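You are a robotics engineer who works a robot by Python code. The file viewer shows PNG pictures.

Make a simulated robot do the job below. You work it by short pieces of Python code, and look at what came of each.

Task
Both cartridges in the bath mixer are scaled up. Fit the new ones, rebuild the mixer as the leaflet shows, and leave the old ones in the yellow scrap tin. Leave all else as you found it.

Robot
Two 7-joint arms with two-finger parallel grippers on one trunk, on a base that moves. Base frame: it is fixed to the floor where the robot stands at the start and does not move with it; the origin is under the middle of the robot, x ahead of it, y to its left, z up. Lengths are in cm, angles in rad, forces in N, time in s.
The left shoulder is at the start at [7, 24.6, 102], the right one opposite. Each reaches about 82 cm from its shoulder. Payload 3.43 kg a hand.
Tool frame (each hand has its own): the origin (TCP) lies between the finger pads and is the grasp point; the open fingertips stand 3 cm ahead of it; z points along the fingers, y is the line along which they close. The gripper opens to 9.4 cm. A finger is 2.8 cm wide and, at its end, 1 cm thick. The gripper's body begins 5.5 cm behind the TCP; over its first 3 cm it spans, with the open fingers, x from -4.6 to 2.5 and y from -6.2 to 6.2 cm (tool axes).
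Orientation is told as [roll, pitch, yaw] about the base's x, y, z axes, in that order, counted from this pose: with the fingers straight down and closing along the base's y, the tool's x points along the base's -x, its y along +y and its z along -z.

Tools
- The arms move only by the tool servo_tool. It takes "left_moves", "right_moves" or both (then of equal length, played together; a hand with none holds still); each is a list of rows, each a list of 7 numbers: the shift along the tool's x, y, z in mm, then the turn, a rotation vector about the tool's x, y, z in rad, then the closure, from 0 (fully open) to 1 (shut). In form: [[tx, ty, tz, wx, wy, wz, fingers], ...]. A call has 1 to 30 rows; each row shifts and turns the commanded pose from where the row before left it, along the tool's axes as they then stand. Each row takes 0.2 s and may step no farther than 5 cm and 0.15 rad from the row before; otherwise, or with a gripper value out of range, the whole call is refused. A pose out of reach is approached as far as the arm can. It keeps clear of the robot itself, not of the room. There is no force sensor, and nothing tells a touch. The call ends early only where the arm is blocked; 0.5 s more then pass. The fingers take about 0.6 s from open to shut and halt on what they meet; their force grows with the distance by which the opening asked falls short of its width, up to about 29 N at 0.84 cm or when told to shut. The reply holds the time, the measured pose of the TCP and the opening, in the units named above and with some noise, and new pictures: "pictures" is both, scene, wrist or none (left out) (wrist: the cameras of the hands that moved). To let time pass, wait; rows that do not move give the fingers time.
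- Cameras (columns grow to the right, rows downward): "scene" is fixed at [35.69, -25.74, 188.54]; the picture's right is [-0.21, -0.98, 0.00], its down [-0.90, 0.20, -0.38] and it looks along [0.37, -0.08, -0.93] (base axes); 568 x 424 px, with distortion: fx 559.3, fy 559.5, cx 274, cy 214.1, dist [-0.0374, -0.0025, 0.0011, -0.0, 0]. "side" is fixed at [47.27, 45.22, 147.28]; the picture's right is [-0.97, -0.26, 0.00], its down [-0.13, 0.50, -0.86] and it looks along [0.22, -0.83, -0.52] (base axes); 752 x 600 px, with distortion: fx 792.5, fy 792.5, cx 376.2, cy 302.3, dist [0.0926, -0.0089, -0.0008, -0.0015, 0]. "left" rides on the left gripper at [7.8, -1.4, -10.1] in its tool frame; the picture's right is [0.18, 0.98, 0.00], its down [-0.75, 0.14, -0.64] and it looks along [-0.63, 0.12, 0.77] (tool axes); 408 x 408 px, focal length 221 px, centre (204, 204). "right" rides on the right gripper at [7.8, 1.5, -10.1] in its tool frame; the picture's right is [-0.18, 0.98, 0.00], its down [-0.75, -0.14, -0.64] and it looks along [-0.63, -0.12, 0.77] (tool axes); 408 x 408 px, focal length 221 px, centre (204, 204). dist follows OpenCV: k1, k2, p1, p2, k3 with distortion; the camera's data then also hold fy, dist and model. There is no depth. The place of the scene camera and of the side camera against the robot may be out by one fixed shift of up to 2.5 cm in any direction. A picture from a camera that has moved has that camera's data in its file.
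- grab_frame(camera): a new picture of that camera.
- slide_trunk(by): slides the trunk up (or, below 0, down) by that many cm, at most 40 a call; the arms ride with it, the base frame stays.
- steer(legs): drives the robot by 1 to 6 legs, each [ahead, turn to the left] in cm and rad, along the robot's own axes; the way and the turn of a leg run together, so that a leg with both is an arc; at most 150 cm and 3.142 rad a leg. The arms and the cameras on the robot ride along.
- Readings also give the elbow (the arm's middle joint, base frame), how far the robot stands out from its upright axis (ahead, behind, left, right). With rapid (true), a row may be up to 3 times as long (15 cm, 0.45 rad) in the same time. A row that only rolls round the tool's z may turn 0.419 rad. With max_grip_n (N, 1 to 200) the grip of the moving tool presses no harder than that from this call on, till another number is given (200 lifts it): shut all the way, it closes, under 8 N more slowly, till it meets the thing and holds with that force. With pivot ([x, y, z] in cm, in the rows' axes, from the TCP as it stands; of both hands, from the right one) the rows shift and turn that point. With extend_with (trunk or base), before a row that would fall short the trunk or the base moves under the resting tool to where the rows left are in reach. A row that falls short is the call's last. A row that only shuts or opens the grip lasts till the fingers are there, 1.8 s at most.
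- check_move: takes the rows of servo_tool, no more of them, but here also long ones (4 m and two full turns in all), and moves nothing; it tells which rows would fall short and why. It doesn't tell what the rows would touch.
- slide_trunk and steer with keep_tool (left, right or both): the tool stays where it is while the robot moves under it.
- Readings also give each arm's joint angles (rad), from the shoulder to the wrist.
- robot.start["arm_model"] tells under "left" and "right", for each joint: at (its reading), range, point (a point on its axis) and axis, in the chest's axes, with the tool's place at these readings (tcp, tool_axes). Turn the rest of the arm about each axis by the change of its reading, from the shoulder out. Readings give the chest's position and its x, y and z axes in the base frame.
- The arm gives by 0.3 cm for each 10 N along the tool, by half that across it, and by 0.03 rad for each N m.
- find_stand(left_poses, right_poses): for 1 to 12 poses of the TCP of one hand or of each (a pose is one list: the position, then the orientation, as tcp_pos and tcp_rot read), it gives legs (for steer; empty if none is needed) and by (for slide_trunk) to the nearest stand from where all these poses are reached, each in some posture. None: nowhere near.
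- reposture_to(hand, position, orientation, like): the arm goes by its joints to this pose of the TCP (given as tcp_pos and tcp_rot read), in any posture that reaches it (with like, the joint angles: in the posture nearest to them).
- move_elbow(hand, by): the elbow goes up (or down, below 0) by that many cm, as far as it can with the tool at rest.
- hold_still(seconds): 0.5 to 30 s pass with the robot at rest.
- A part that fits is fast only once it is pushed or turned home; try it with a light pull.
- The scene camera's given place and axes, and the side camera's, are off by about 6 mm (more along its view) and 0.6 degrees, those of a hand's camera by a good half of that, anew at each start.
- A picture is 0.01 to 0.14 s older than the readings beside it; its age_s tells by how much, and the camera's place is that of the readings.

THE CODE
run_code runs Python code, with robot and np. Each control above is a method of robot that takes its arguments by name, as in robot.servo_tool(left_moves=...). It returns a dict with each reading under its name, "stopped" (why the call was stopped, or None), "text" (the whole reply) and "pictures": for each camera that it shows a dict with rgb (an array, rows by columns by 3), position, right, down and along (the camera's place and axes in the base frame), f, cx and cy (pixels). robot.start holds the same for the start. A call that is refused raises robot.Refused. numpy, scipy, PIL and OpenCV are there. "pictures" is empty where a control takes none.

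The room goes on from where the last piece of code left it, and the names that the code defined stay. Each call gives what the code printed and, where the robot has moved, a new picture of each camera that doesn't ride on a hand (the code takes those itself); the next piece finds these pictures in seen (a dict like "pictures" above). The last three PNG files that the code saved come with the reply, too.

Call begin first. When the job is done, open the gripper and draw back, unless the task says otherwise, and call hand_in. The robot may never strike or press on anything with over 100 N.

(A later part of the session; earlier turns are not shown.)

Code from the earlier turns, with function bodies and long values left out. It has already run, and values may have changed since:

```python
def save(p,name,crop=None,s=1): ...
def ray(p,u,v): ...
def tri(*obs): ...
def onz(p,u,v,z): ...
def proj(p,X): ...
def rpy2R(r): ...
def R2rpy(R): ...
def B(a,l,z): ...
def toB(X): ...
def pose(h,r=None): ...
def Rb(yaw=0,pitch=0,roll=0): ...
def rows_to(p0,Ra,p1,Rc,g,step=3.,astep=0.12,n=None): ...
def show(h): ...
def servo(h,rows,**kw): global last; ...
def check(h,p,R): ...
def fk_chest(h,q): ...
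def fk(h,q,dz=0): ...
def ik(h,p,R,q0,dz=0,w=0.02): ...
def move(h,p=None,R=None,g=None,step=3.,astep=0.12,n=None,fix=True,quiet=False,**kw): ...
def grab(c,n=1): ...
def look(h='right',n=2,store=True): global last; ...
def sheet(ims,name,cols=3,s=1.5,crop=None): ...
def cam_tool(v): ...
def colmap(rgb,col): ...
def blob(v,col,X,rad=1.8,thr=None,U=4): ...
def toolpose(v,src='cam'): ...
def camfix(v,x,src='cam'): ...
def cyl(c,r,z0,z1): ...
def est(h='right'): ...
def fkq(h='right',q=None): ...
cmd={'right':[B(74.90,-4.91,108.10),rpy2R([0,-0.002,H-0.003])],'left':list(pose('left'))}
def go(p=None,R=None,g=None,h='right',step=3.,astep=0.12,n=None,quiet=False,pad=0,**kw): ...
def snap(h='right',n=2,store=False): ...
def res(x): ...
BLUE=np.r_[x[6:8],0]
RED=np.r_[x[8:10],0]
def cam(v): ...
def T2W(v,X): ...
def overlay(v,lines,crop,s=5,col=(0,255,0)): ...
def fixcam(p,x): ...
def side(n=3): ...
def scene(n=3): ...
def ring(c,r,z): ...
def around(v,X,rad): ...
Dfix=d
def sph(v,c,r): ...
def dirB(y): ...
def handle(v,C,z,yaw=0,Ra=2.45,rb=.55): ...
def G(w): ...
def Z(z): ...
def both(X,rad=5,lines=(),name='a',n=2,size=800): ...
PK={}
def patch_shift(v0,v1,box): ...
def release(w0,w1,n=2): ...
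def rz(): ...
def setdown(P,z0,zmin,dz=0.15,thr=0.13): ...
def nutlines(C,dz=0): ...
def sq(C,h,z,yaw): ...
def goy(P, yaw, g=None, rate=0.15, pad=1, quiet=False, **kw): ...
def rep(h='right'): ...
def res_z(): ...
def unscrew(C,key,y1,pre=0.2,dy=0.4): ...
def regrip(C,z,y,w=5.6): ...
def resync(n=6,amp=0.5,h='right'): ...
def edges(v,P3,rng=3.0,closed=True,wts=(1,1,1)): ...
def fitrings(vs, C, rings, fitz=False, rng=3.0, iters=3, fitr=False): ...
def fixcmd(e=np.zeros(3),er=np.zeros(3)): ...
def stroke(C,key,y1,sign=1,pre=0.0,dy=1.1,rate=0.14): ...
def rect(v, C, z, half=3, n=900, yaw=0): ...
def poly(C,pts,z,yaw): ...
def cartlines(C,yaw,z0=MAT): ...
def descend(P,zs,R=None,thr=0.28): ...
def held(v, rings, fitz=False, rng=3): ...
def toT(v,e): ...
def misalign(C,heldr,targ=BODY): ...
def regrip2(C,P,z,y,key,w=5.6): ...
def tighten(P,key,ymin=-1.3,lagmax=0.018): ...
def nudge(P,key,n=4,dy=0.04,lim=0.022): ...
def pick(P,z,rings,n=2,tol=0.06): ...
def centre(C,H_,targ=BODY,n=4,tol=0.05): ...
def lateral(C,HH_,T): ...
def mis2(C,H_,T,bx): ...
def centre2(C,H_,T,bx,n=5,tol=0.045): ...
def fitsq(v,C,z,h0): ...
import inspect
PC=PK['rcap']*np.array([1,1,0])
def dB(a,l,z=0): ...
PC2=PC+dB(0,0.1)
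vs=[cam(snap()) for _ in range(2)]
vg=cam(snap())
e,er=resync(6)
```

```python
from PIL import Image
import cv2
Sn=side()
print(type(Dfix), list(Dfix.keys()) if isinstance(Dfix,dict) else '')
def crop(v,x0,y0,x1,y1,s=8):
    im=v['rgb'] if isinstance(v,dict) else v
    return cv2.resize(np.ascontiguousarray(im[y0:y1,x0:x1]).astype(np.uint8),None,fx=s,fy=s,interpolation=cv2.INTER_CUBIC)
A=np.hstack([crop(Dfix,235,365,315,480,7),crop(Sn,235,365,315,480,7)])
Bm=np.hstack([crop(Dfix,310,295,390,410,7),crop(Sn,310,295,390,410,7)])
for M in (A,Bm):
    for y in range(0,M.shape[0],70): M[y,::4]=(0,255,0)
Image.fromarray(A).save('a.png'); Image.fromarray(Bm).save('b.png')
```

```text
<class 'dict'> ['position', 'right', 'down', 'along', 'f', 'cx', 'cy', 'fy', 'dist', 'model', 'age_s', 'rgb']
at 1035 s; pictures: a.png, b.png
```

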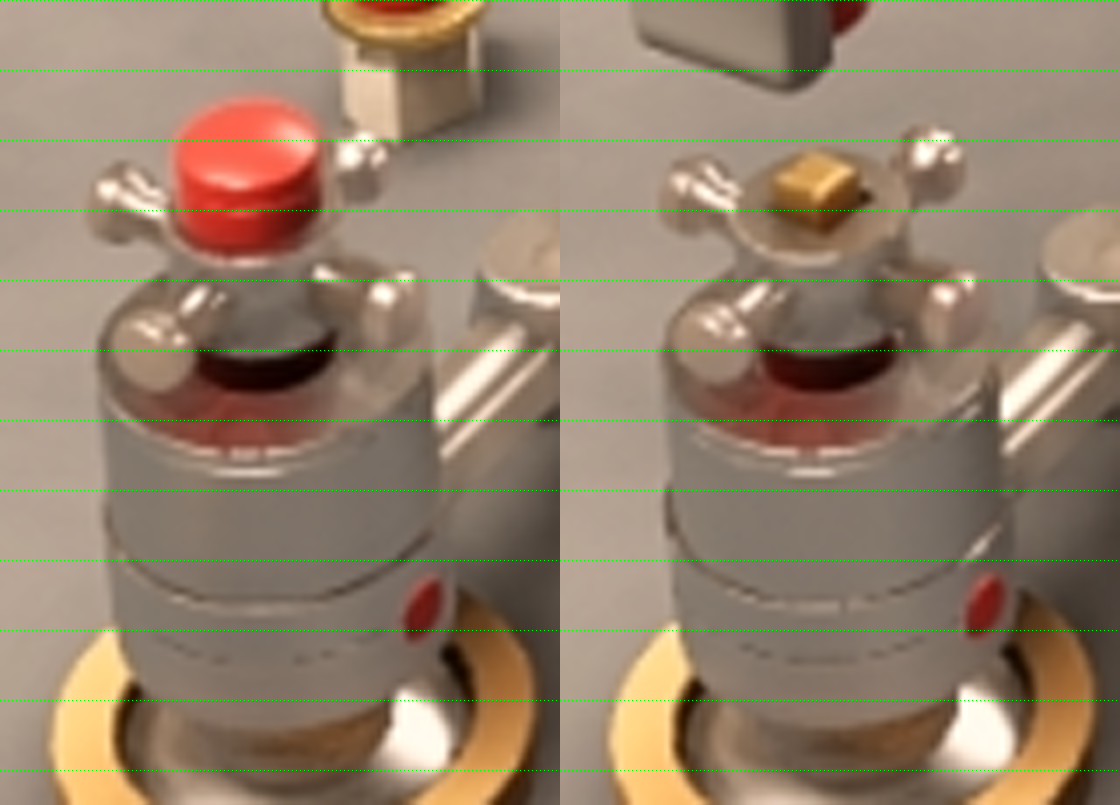

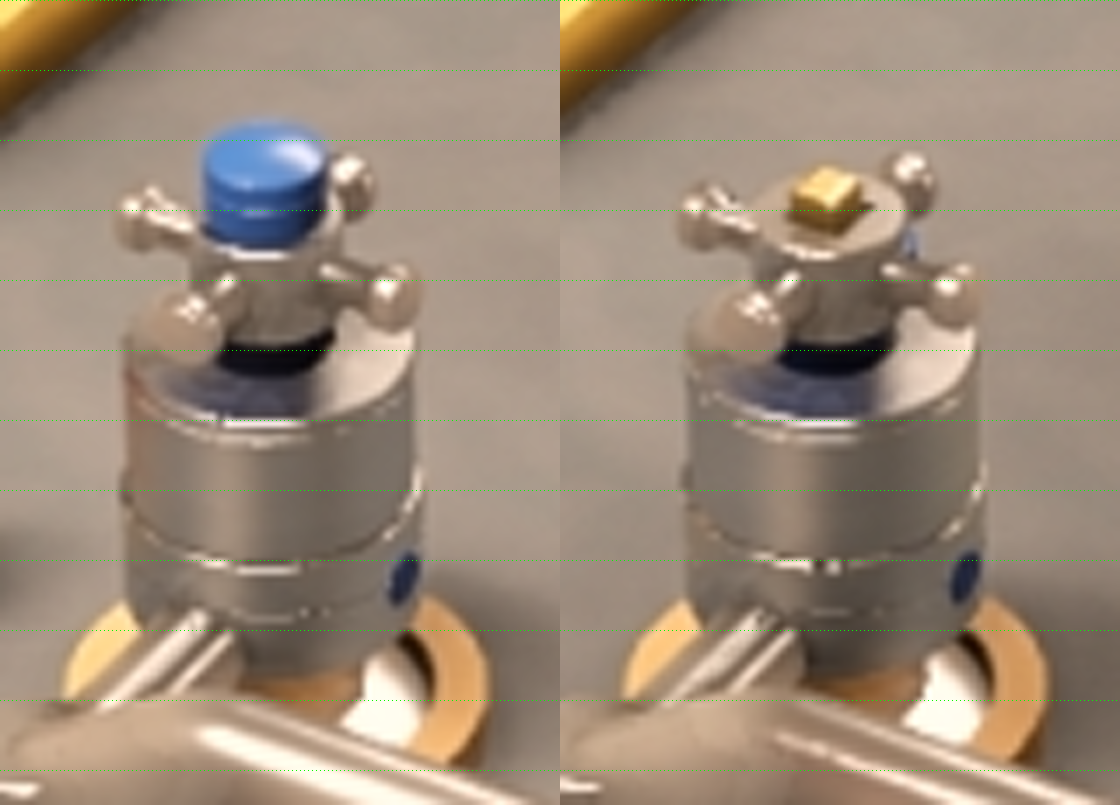

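```python
Pi=RED+dB(0,-0.08)
go(Pi+Z(104),Rb(0),pad=0)
go(Pi+Z(103),Rb(0),pad=2)
zc=103
both(RED+Z(99.3),rad=3,lines=[ring(Pi,1.3,98.3),sq(Pi,0.45,98.85,-0.04),ring(Pi,0.95,zc-3.17),ring(Pi,1.05,zc-2.0)])
```

```text
cmd [ 75.11   3.5  104.  ] yaw 0.00 | tcp- [-0.01  0.07  0.09] fk- [-0.07  0.02  0.07] [-0.005 -0.002  0.001] w 2.01 q7 1.527 t 1035.9
cmd [ 75.11   3.5  103.  ] yaw 0.00 | tcp- [-0.18  0.12 -0.04] fk- [-0.17  0.04  0.02] [-0.003  0.    -0.001] w 2.01 q7 1.524 t 1036.5
at 1037 s; pictures: scene, side, a.png
```

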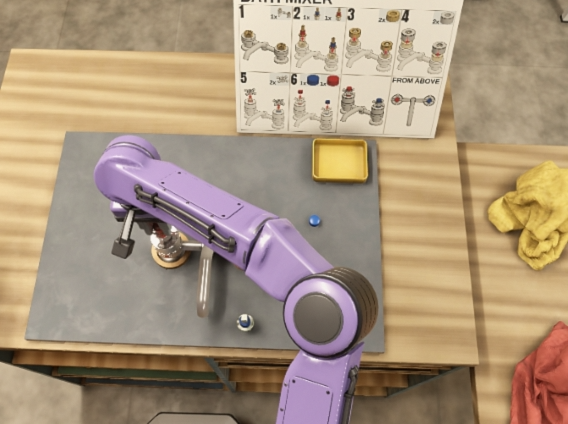

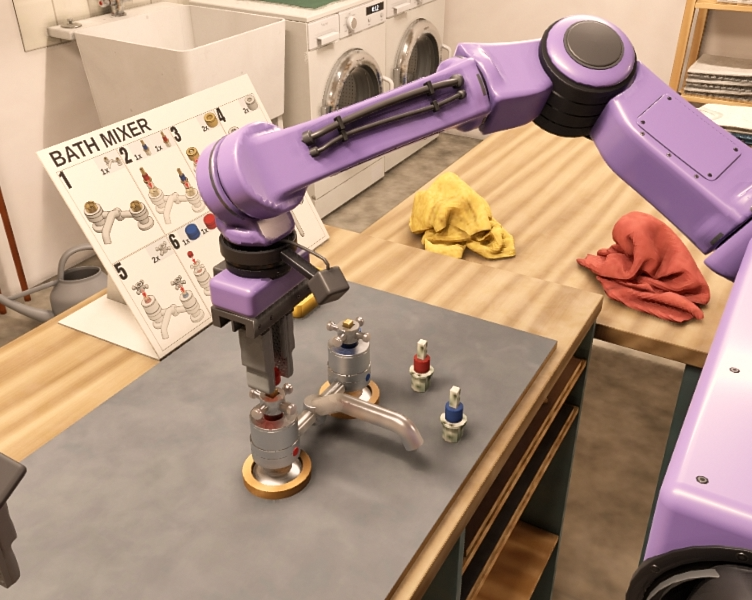

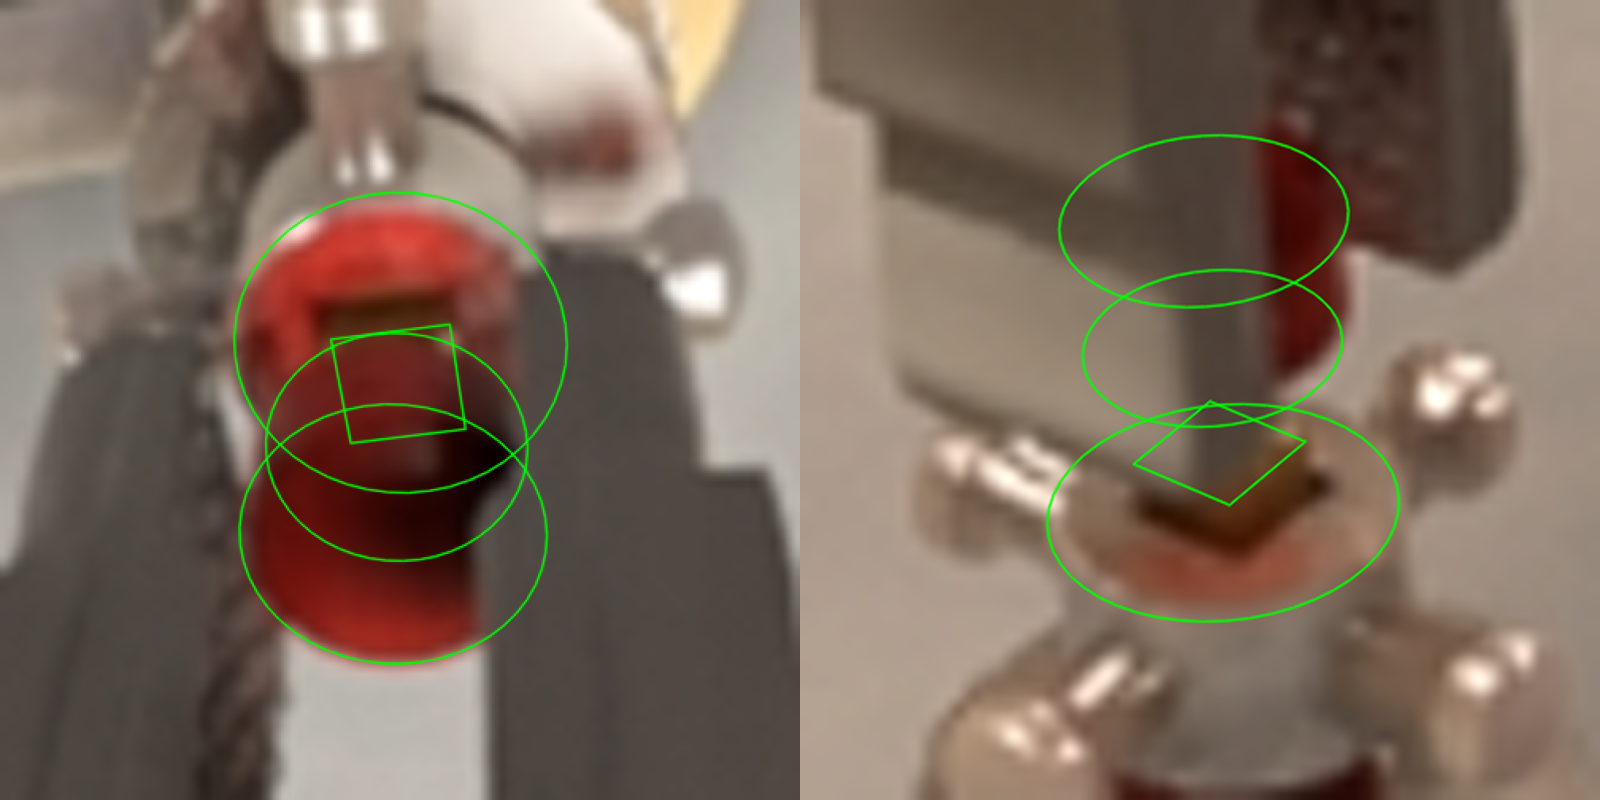

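```python
Pi=RED+dB(0,-0.16)
go(Pi+Z(102.7),Rb(0),pad=1)
ok=descend(Pi,[102.4,102.15,102.0,101.85,101.7,101.55,101.4,101.25,101.1],thr=.3)
print(ok); rep()
zc=cmd['right'][0][2]
both(RED+Z(99),rad=3)
```

```text
cmd [ 75.11   3.42 102.7 ] yaw 0.00 | tcp- [-0.15  0.15  0.01] fk- [-0.16  0.13 -0.06] [-0.003 -0.002 -0.001] w 2.01 q7 1.52 t 1037.5
102.40:0.04(-0.10,0.23) 102.15:0.02(-0.03,0.20) 102.00:0.01(-0.14,-0.03) 101.85:-0.06(-0.04,0.03) 101.70:-0.11(-0.06,0.07) 101.55:-0.09(0.07,-0.02) 101.40:-0.06(-0.10,0.18) 101.25:0.13(0.00,0.15) 101.10:0.33(0.01,0.15) BLOCKED
False
cmd [ 75.11   3.42 101.1 ] yaw 0.00 | tcp- [0.01 0.15 0.31] fk- [-0.06  0.14  0.35] [ 0.002 -0.    -0.004] w 2.01 q7 1.522 t 1044.0
at 1044 s; pictures: scene, side, a.png
```

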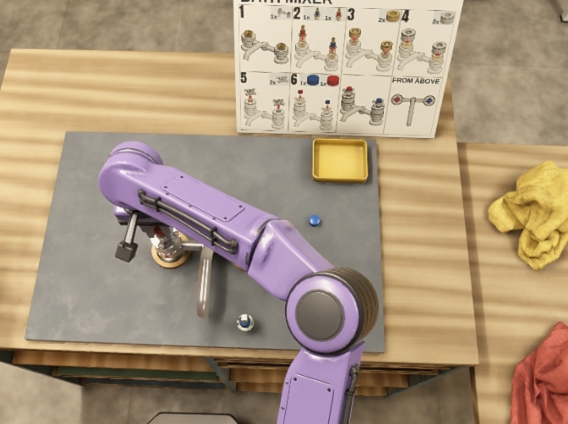

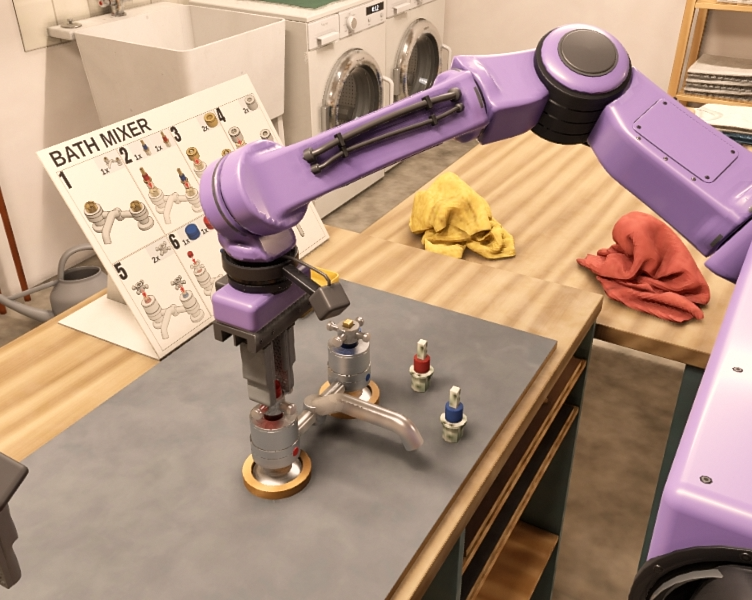

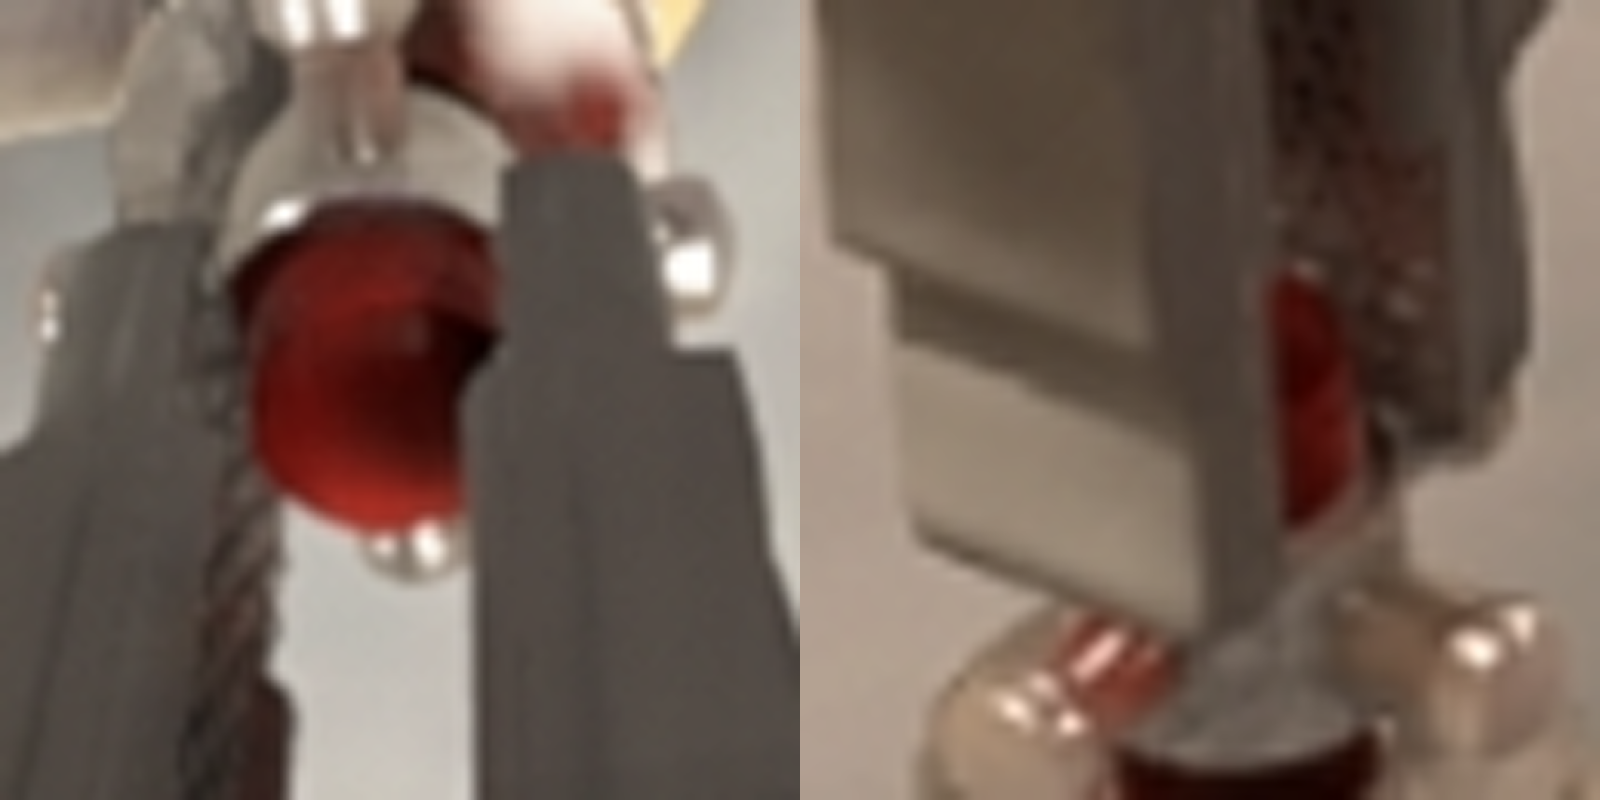

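```python
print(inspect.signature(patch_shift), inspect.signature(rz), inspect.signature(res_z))
def gray(v): return v['rgb'].astype(np.float32).mean(2)
def track(g0,g1,box):
    x0,y0,x1,y1=box
    T=g0[y0:y1,x0:x1]
    W=np.array([[1,0,x0],[0,1,y0]],np.float32)
    try:
        cc,W=cv2.findTransformECC(T,g1,W,cv2.MOTION_TRANSLATION,(3,100,1e-6),None,3)
    except Exception as ex:
        return np.array([np.nan,np.nan])
    return np.array([W[0,2]-x0,W[1,2]-y0])
def sg(n=2): return np.mean([gray(side()) for _ in range(n)],0)
g0=sg()
FB=(238,335,292,385)   # fingers
MB=(250,425,300,470)   # mixer body
def step(z,P,FB,MB):
    go(P+Z(z),Rb(0),pad=2,quiet=True)
    g=sg()
    f=track(g0,g,FB); m=track(g0,g,MB)
    print('cmd %.2f finger dx %.2f dz %.3f | body dx %.2f dz %.3f | rz %s'%(z,f[0]/11,-f[1]/8.6,m[0]/11,-m[1]/8.6,np.round(rz(),2)))
for z in (100.95,100.8,101.1,101.3,101.45,101.55):
    step(z,Pi,FB,MB)
```

```text
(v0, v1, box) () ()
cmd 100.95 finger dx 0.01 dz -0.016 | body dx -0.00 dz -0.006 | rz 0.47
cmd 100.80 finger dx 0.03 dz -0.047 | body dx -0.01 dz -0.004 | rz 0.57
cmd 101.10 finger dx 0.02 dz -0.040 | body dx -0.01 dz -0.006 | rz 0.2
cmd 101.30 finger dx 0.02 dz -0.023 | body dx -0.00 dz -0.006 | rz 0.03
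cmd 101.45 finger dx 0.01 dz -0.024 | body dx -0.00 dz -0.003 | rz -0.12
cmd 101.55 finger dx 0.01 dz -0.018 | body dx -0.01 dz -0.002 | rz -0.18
at 1048 s; pictures: scene, side
```

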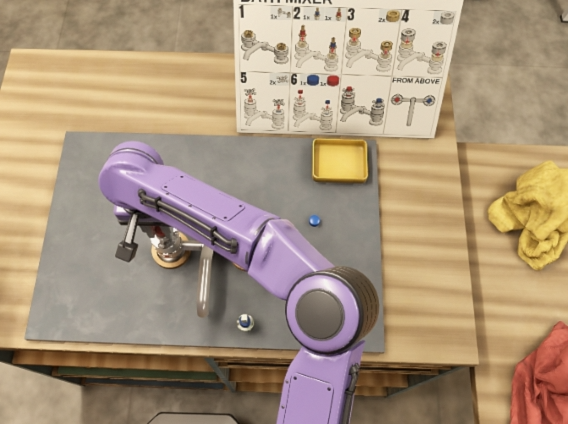

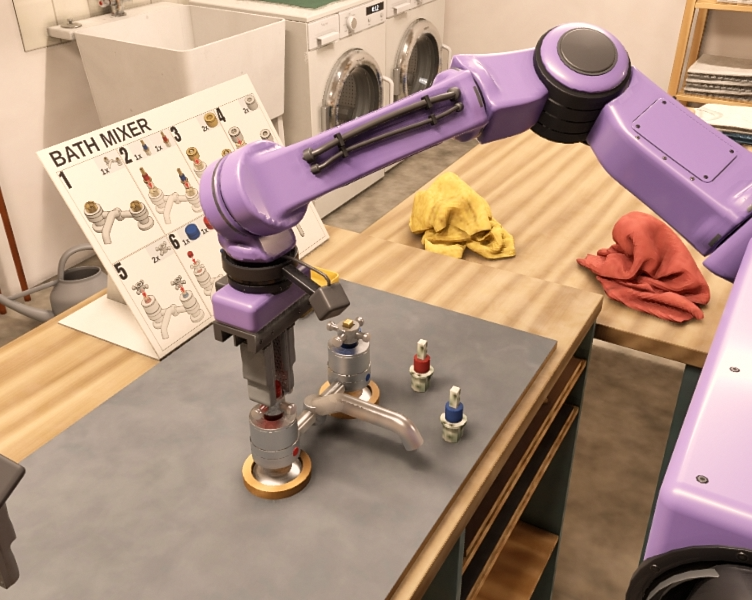

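```python
def step(z,P,FB,MB):
    go(P+Z(z),Rb(0),pad=2,quiet=True)
    g=sg()
    f=track(g0,g,FB); m=track(g0,g,MB)
    r=rz()
    print('cmd %.2f finger dx %.2f dz %.3f | body dx %.2f dz %.3f | rz %.2f'%(z,f[0]/11,-f[1]/8.6,m[0]/11,-m[1]/8.6,r))
    return -f[1]/8.6,-m[1]/8.6,r
for z in (101.61,101.67,101.73):
    f,m,r=step(z,Pi,FB,MB)
    if f>0.04 or m>0.02: break
```

```text
cmd 101.61 finger dx 0.01 dz -0.020 | body dx -0.01 dz -0.002 | rz -0.24
cmd 101.67 finger dx 0.01 dz -0.020 | body dx -0.01 dz -0.001 | rz -0.32
cmd 101.73 finger dx 0.01 dz -0.020 | body dx -0.01 dz -0.000 | rz -0.38
at 1050 s; pictures: scene, side
```

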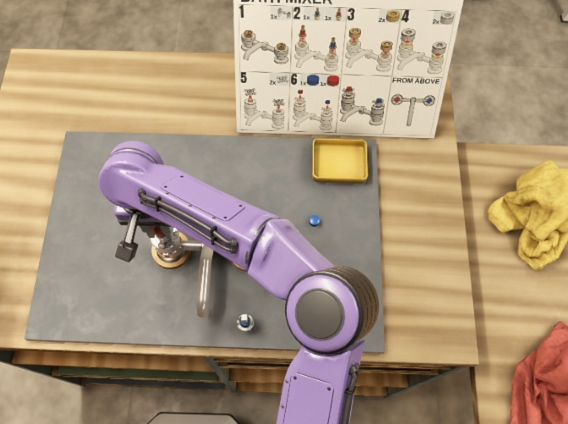

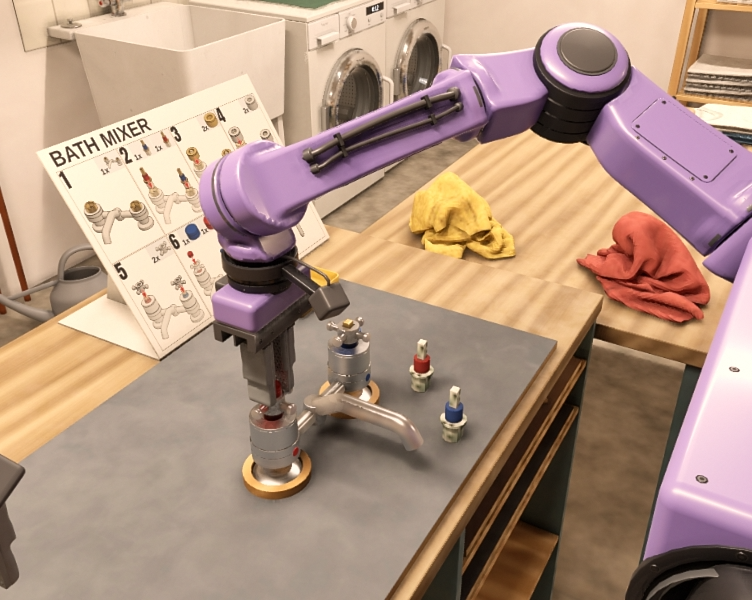

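```python
for z in (101.3,100.95,101.35): step(z,Pi,FB,MB)
release(2.1,4.0)
go(Pi+Z(105),Rb(0),step=1.5,pad=1)
PC=PK['bcap']*np.array([1,1,0])
go(RED+dB(7,0)+Z(106),Rb(0),pad=0)
go(PC+Z(106),Rb(0),pad=0)
go(PC+Z(94),Rb(0),pad=1)
vs=[cam(snap()) for _ in range(2)]
for zt in (88.45,88.6):
    r=fitrings(vs,PC,[(1.0,87.3,0,80),(1.05,zt,100,180)],rng=3)
    print(zt, np.round(r[0],3), r[1:])
both(PC+Z(88),rad=4,lines=[ring(PC,1.05,88.5),ring(PC,1.0,87.3)])
```

```text
cmd 101.30 finger dx 0.02 dz -0.024 | body dx -0.01 dz -0.001 | rz 0.05
cmd 100.95 finger dx 0.03 dz -0.028 | body dx -0.01 dz -0.002 | rz 0.40
cmd 101.35 finger dx 0.02 dz -0.029 | body dx -0.01 dz -0.000 | rz 0.06
cmd [ 75.11   3.42 101.35] yaw 0.00 | tcp- [-0.04  0.08 -0.12] fk- [-0.11 -0.01 -0.04] [ 0.001 -0.003 -0.002] w 4.01 q7 1.517 t 1054.1
cmd [ 75.11   3.42 105.  ] yaw 0.00 | tcp- [-0.2  -0.04  0.12] fk- [-0.23 -0.03  0.2 ] [ 0.001 -0.003 -0.002] w 4.01 q7 1.529 t 1055.5
cmd [ 82.11   3.58 106.  ] yaw 0.00 | tcp- [-0.02  0.01  0.03] fk- [-0.06 -0.03  0.06] [-0.002  0.    -0.002] w 4.01 q7 1.382 t 1056.7
cmd [ 82. -24. 106.] yaw 0.00 | tcp- [-0.19  0.07  0.01] fk- [-0.2  -0.03  0.07] [ 0.001 -0.002 -0.003] w 4.01 q7 1.089 t 1059.2
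cmd [ 82. -24.  94.] yaw 0.00 | tcp- [-0.29 -0.06  0.11] fk- [-0.35 -0.    0.24] [-0.001  0.    -0.003] w 4.01 q7 1.007 t 1060.7
88.45 [ 0.092  0.062 -0.    -0.    -0.   ] (np.float64(0.2542545572079805), 87)
88.6 [-0.002  0.107 -0.    -0.    -0.   ] (np.float64(0.18629154442293105), 55)
at 1061 s; pictures: scene, side, a.png
```

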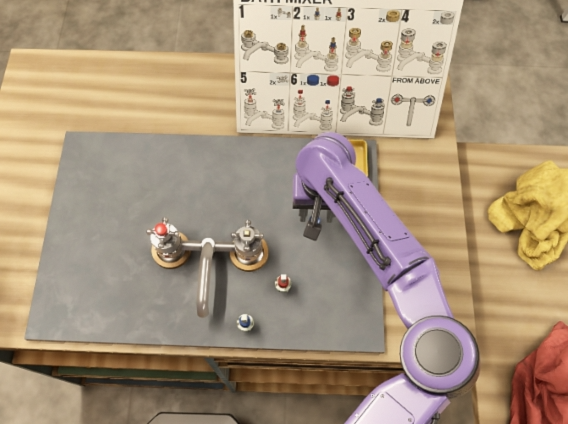

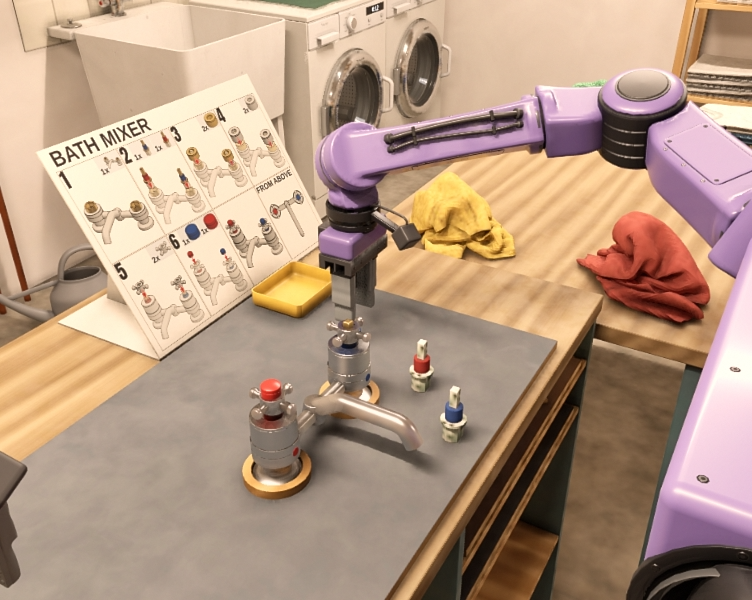

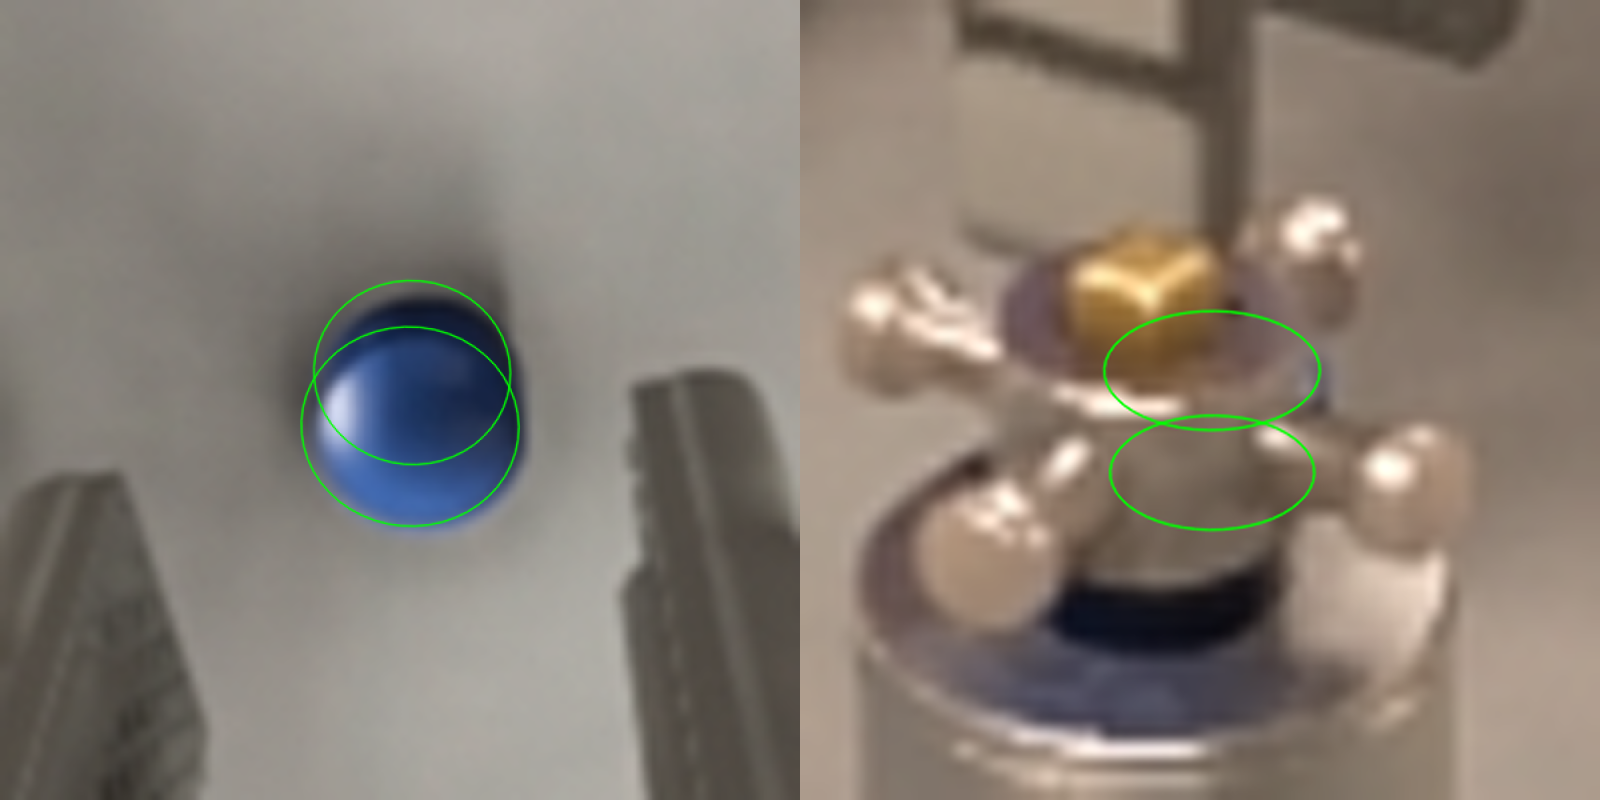

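```python
PC2=PC+dB(0.08,0.12)
go(PC2+Z(91.5),Rb(0),pad=1)
go(PC2+Z(90.5),Rb(0),pad=1)
vs=[cam(snap()) for _ in range(2)]
for zt in (88.45,):
    r=fitrings(vs,PC2,[(1.0,87.3,0,80),(1.05,zt,100,180)],rng=3)
    print(zt, np.round(r[0],3), r[1:])
print([round(rz(),2) for _ in range(1)])
both(PC2+Z(88),rad=4,lines=[ring(PC2,1.05,88.5),ring(PC2,1.05,87.3)])
```

```text
cmd [ 82.08 -23.88  91.5 ] yaw 0.00 | tcp- [-0.26 -0.03  0.13] fk- [-0.15 -0.04  0.23] [-0.001 -0.002 -0.003] w 4.01 q7 0.977 t 1061.5
cmd [ 82.08 -23.88  90.5 ] yaw 0.00 | tcp- [-0.02 -0.11  0.05] fk- [-0.16 -0.19  0.13] [ 0.001 -0.    -0.003] w 4.01 q7 0.965 t 1062.2
88.45 [-0.165  0.093 -0.    -0.    -0.   ] (np.float64(0.25001585032919393), 78)
[np.float64(0.09)]
at 1062 s; pictures: scene, side, a.png
```

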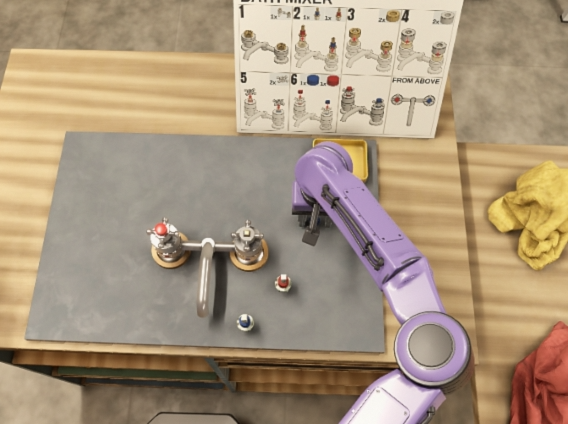

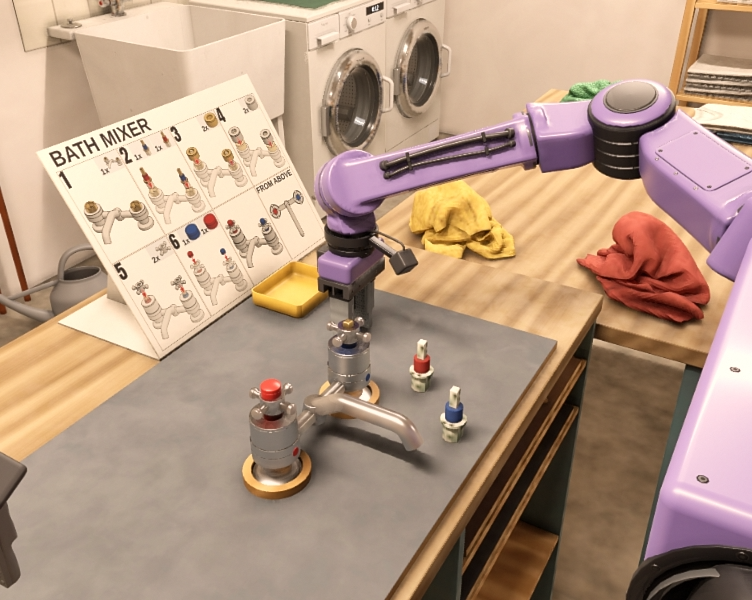

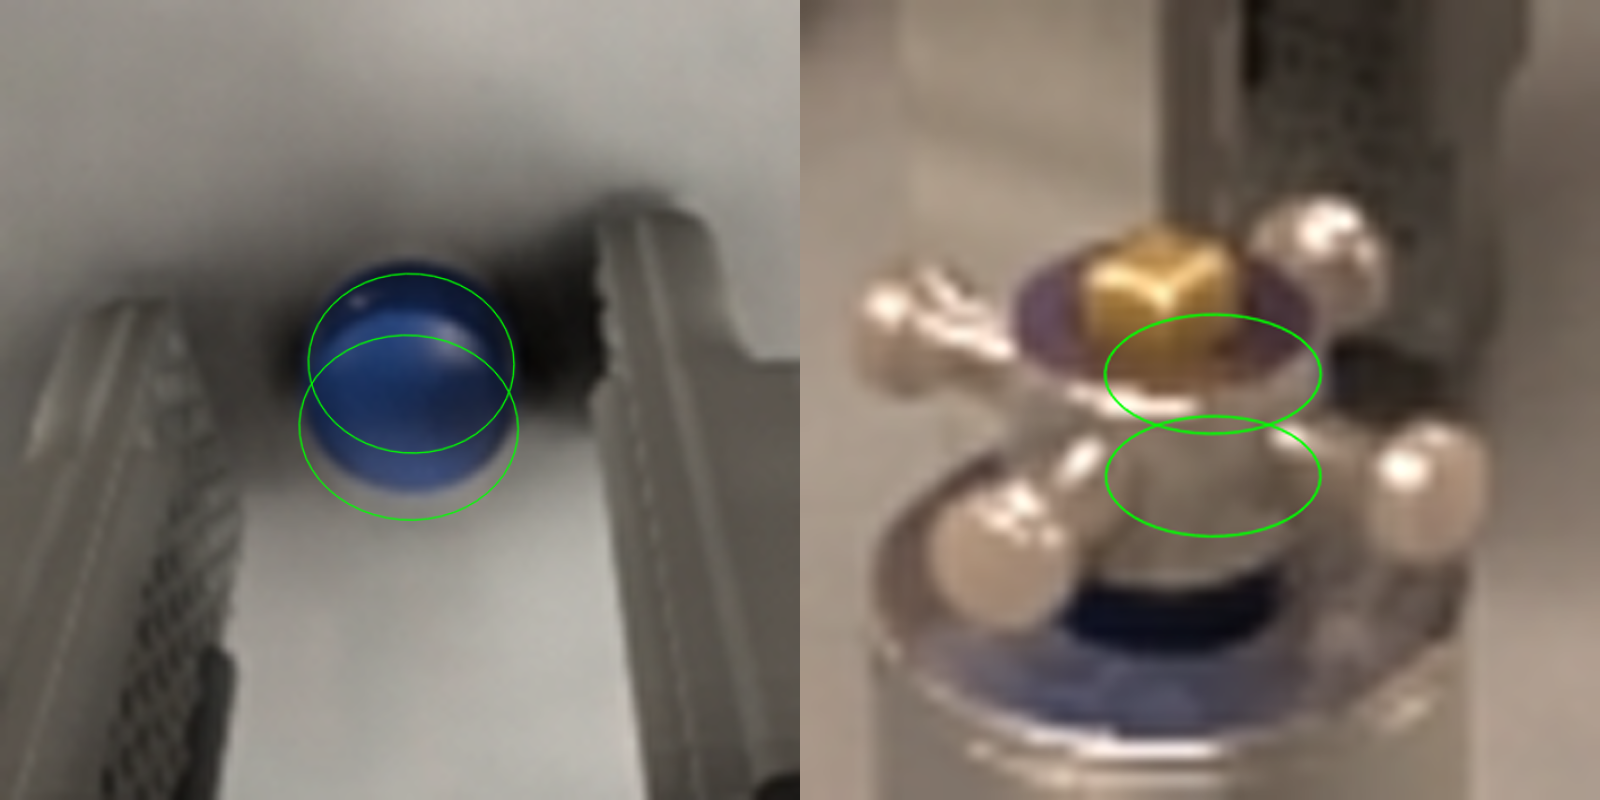

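```python
PC2=PC2+dB(-0.2,0.02)
go(PC2+Z(90.4),Rb(0),g=G(2.6),pad=2)
go(PC2+Z(90.4),Rb(0),g=1.0,pad=3,max_grip_n=25)
vgb=cam(snap())
go(PC2+Z(92.5),Rb(0),step=1.0,pad=0)
go(PC2+Z(105),Rb(0),pad=0)
go(BLUE+Z(105),Rb(0),pad=1)
e,er=resync(6)
fixcmd(e,er*np.array([.5,.5,1]))
go(BLUE+Z(105),Rb(0),pad=2)
both(BLUE+Z(100),rad=4,lines=[ring(BLUE,1.3,98.3),sq(BLUE,0.45,98.85,-0.04),ring(BLUE,0.95,101.83),ring(BLUE,1.05,103.0)])
Image.fromarray(np.hstack([crop(vg,160,150,260,250,7),crop(vgb,160,150,260,250,7)])).save('b.png')
```

```text
cmd [ 81.88 -23.86  90.4 ] yaw 0.00 | tcp- [-0.2  -0.09  0.02] fk- [-0.2  -0.14  0.13] [-0.001  0.    -0.003] w 2.55 q7 0.969 t 1062.9
cmd [ 81.88 -23.86  90.4 ] yaw 0.00 | tcp- [-0.18 -0.1  -0.01] fk- [-0.18 -0.17  0.04] [ 0.001 -0.    -0.003] w 2.02 q7 0.967 t 1064.1
cmd [ 81.88 -23.86  92.5 ] yaw 0.00 | tcp- [-0.21 -0.1   0.05] fk- [-0.26 -0.09  0.09] [ 0.001 -0.    -0.001] w 2.02 q7 0.993 t 1065.4
cmd [ 81.88 -23.86 105.  ] yaw 0.00 | tcp- [-0.07 -0.1   0.08] fk- [-0.13 -0.14 -0.02] [ 0.001 -0.    -0.003] w 2.02 q7 1.073 t 1066.9
cmd [ 75.05 -11.42 105.  ] yaw 0.00 | tcp- [-0.15 -0.08  0.03] fk- [-0.15 -0.09  0.04] [ 0.001 -0.    -0.003] w 2.02 q7 1.398 t 1068.5
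resync [-0.13 -0.07 -0.03] sd [0.08 0.08 0.09] [ 0.0009 -0.0006 -0.0023]
cmd [ 75.05 -11.42 105.  ] yaw 0.00 | tcp- [-0.02  0.13  0.05] fk- [-0.08 -0.07  0.15] [ 0.001 -0.    -0.001] w 2.02 q7 1.403 t 1073.5
at 1074 s; pictures: scene, side, a.png, b.png
```

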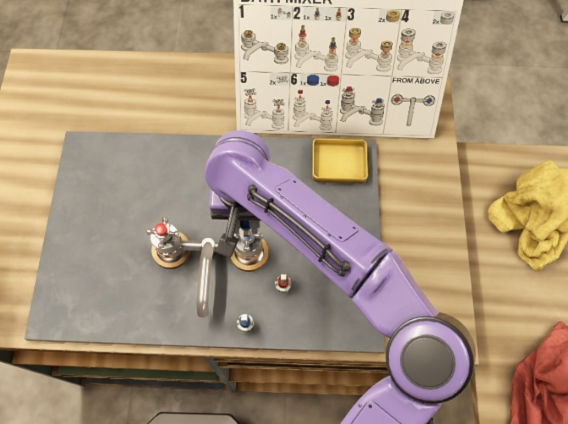

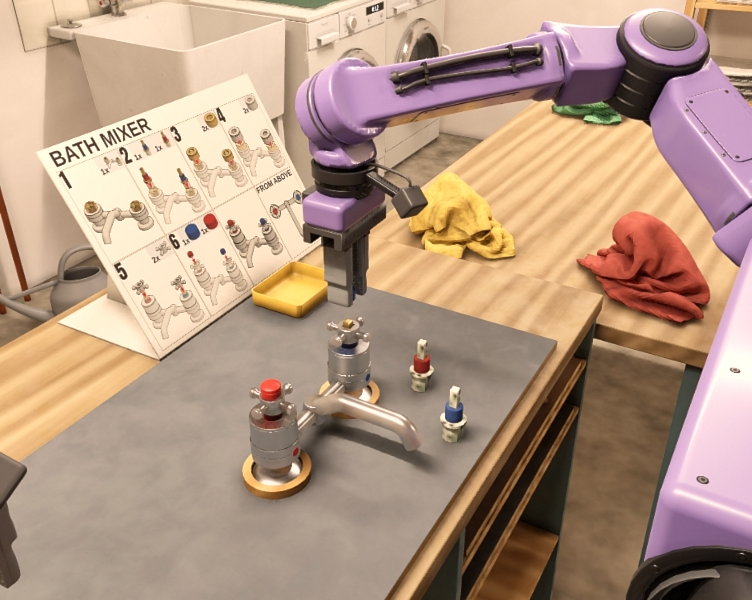

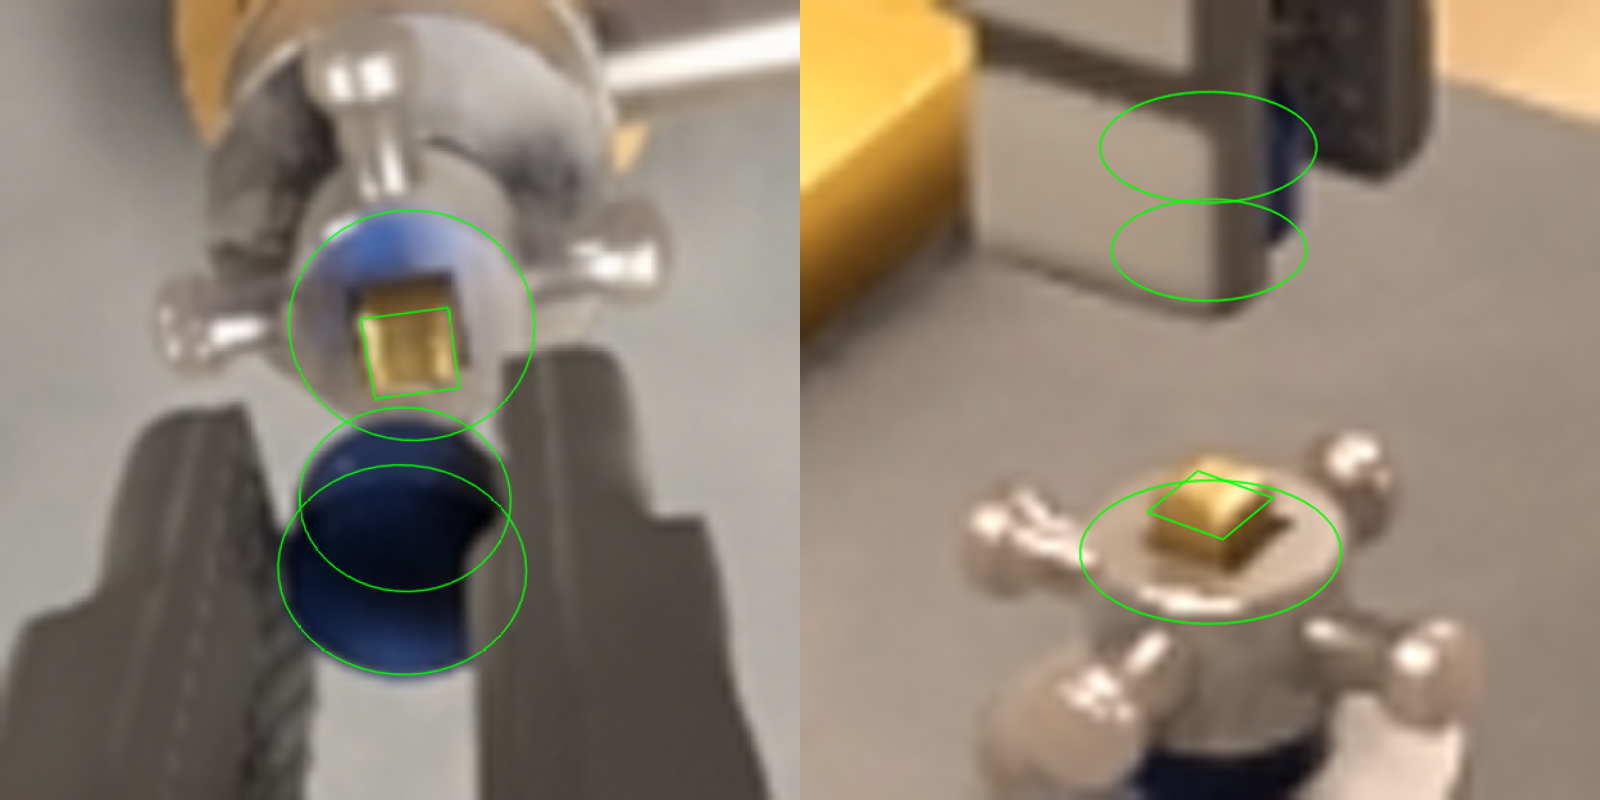

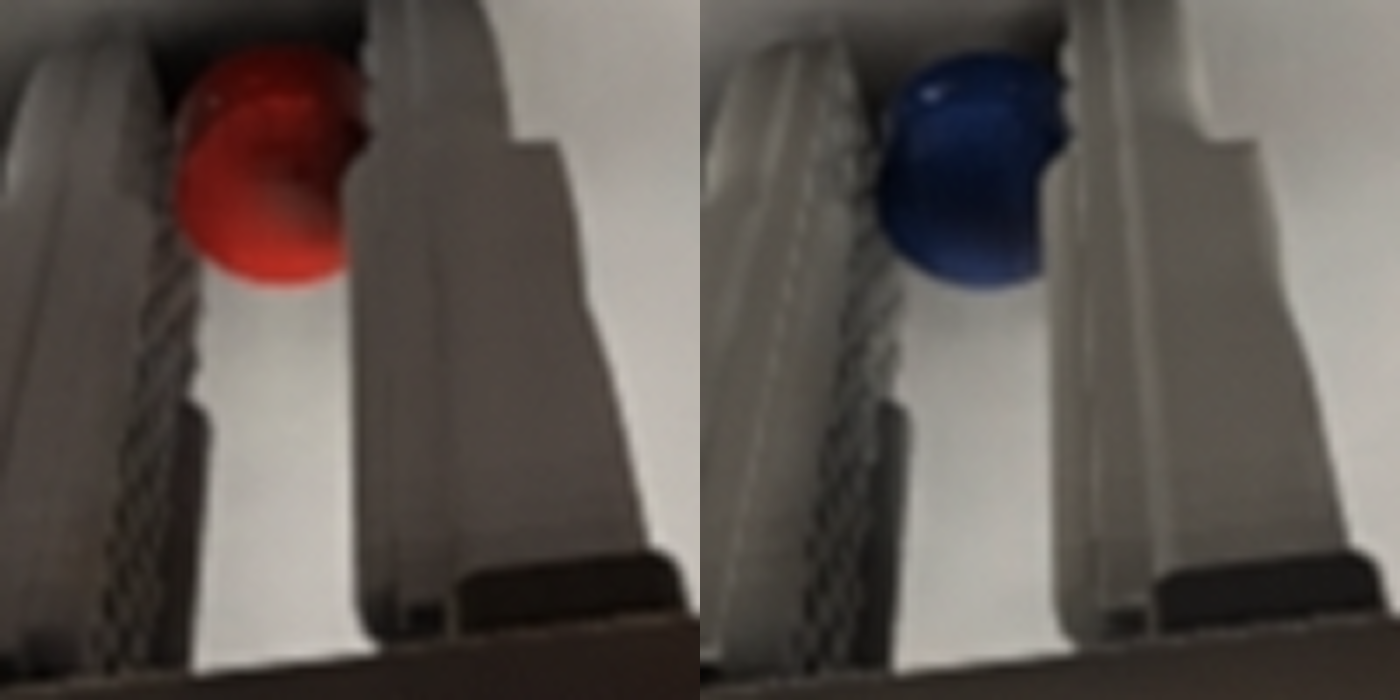

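```python
Pi=BLUE+dB(-0.11,-0.07)
go(Pi+Z(104),Rb(0),pad=0)
go(Pi+Z(103),Rb(0),pad=2)
zc=103
both(BLUE+Z(99.3),rad=3,lines=[ring(Pi,1.3,98.3),sq(Pi,0.45,98.85,-0.04),ring(Pi,0.95,zc-3.17),ring(Pi,1.05,zc-2.0)])
```

```text
cmd [ 74.94 -11.49 104.  ] yaw 0.00 | tcp- [-0.07  0.03  0.  ] fk- [-0.2   0.03  0.28] [ 0.001 -0.    -0.003] w 2.02 q7 1.401 t 1074.3
cmd [ 74.94 -11.49 103.  ] yaw 0.00 | tcp- [-0.08 -0.06  0.23] fk- [-0.14  0.07  0.33] [ 0.001 -0.    -0.003] w 2.02 q7 1.393 t 1075.0
at 1075 s; pictures: scene, side, a.png
```

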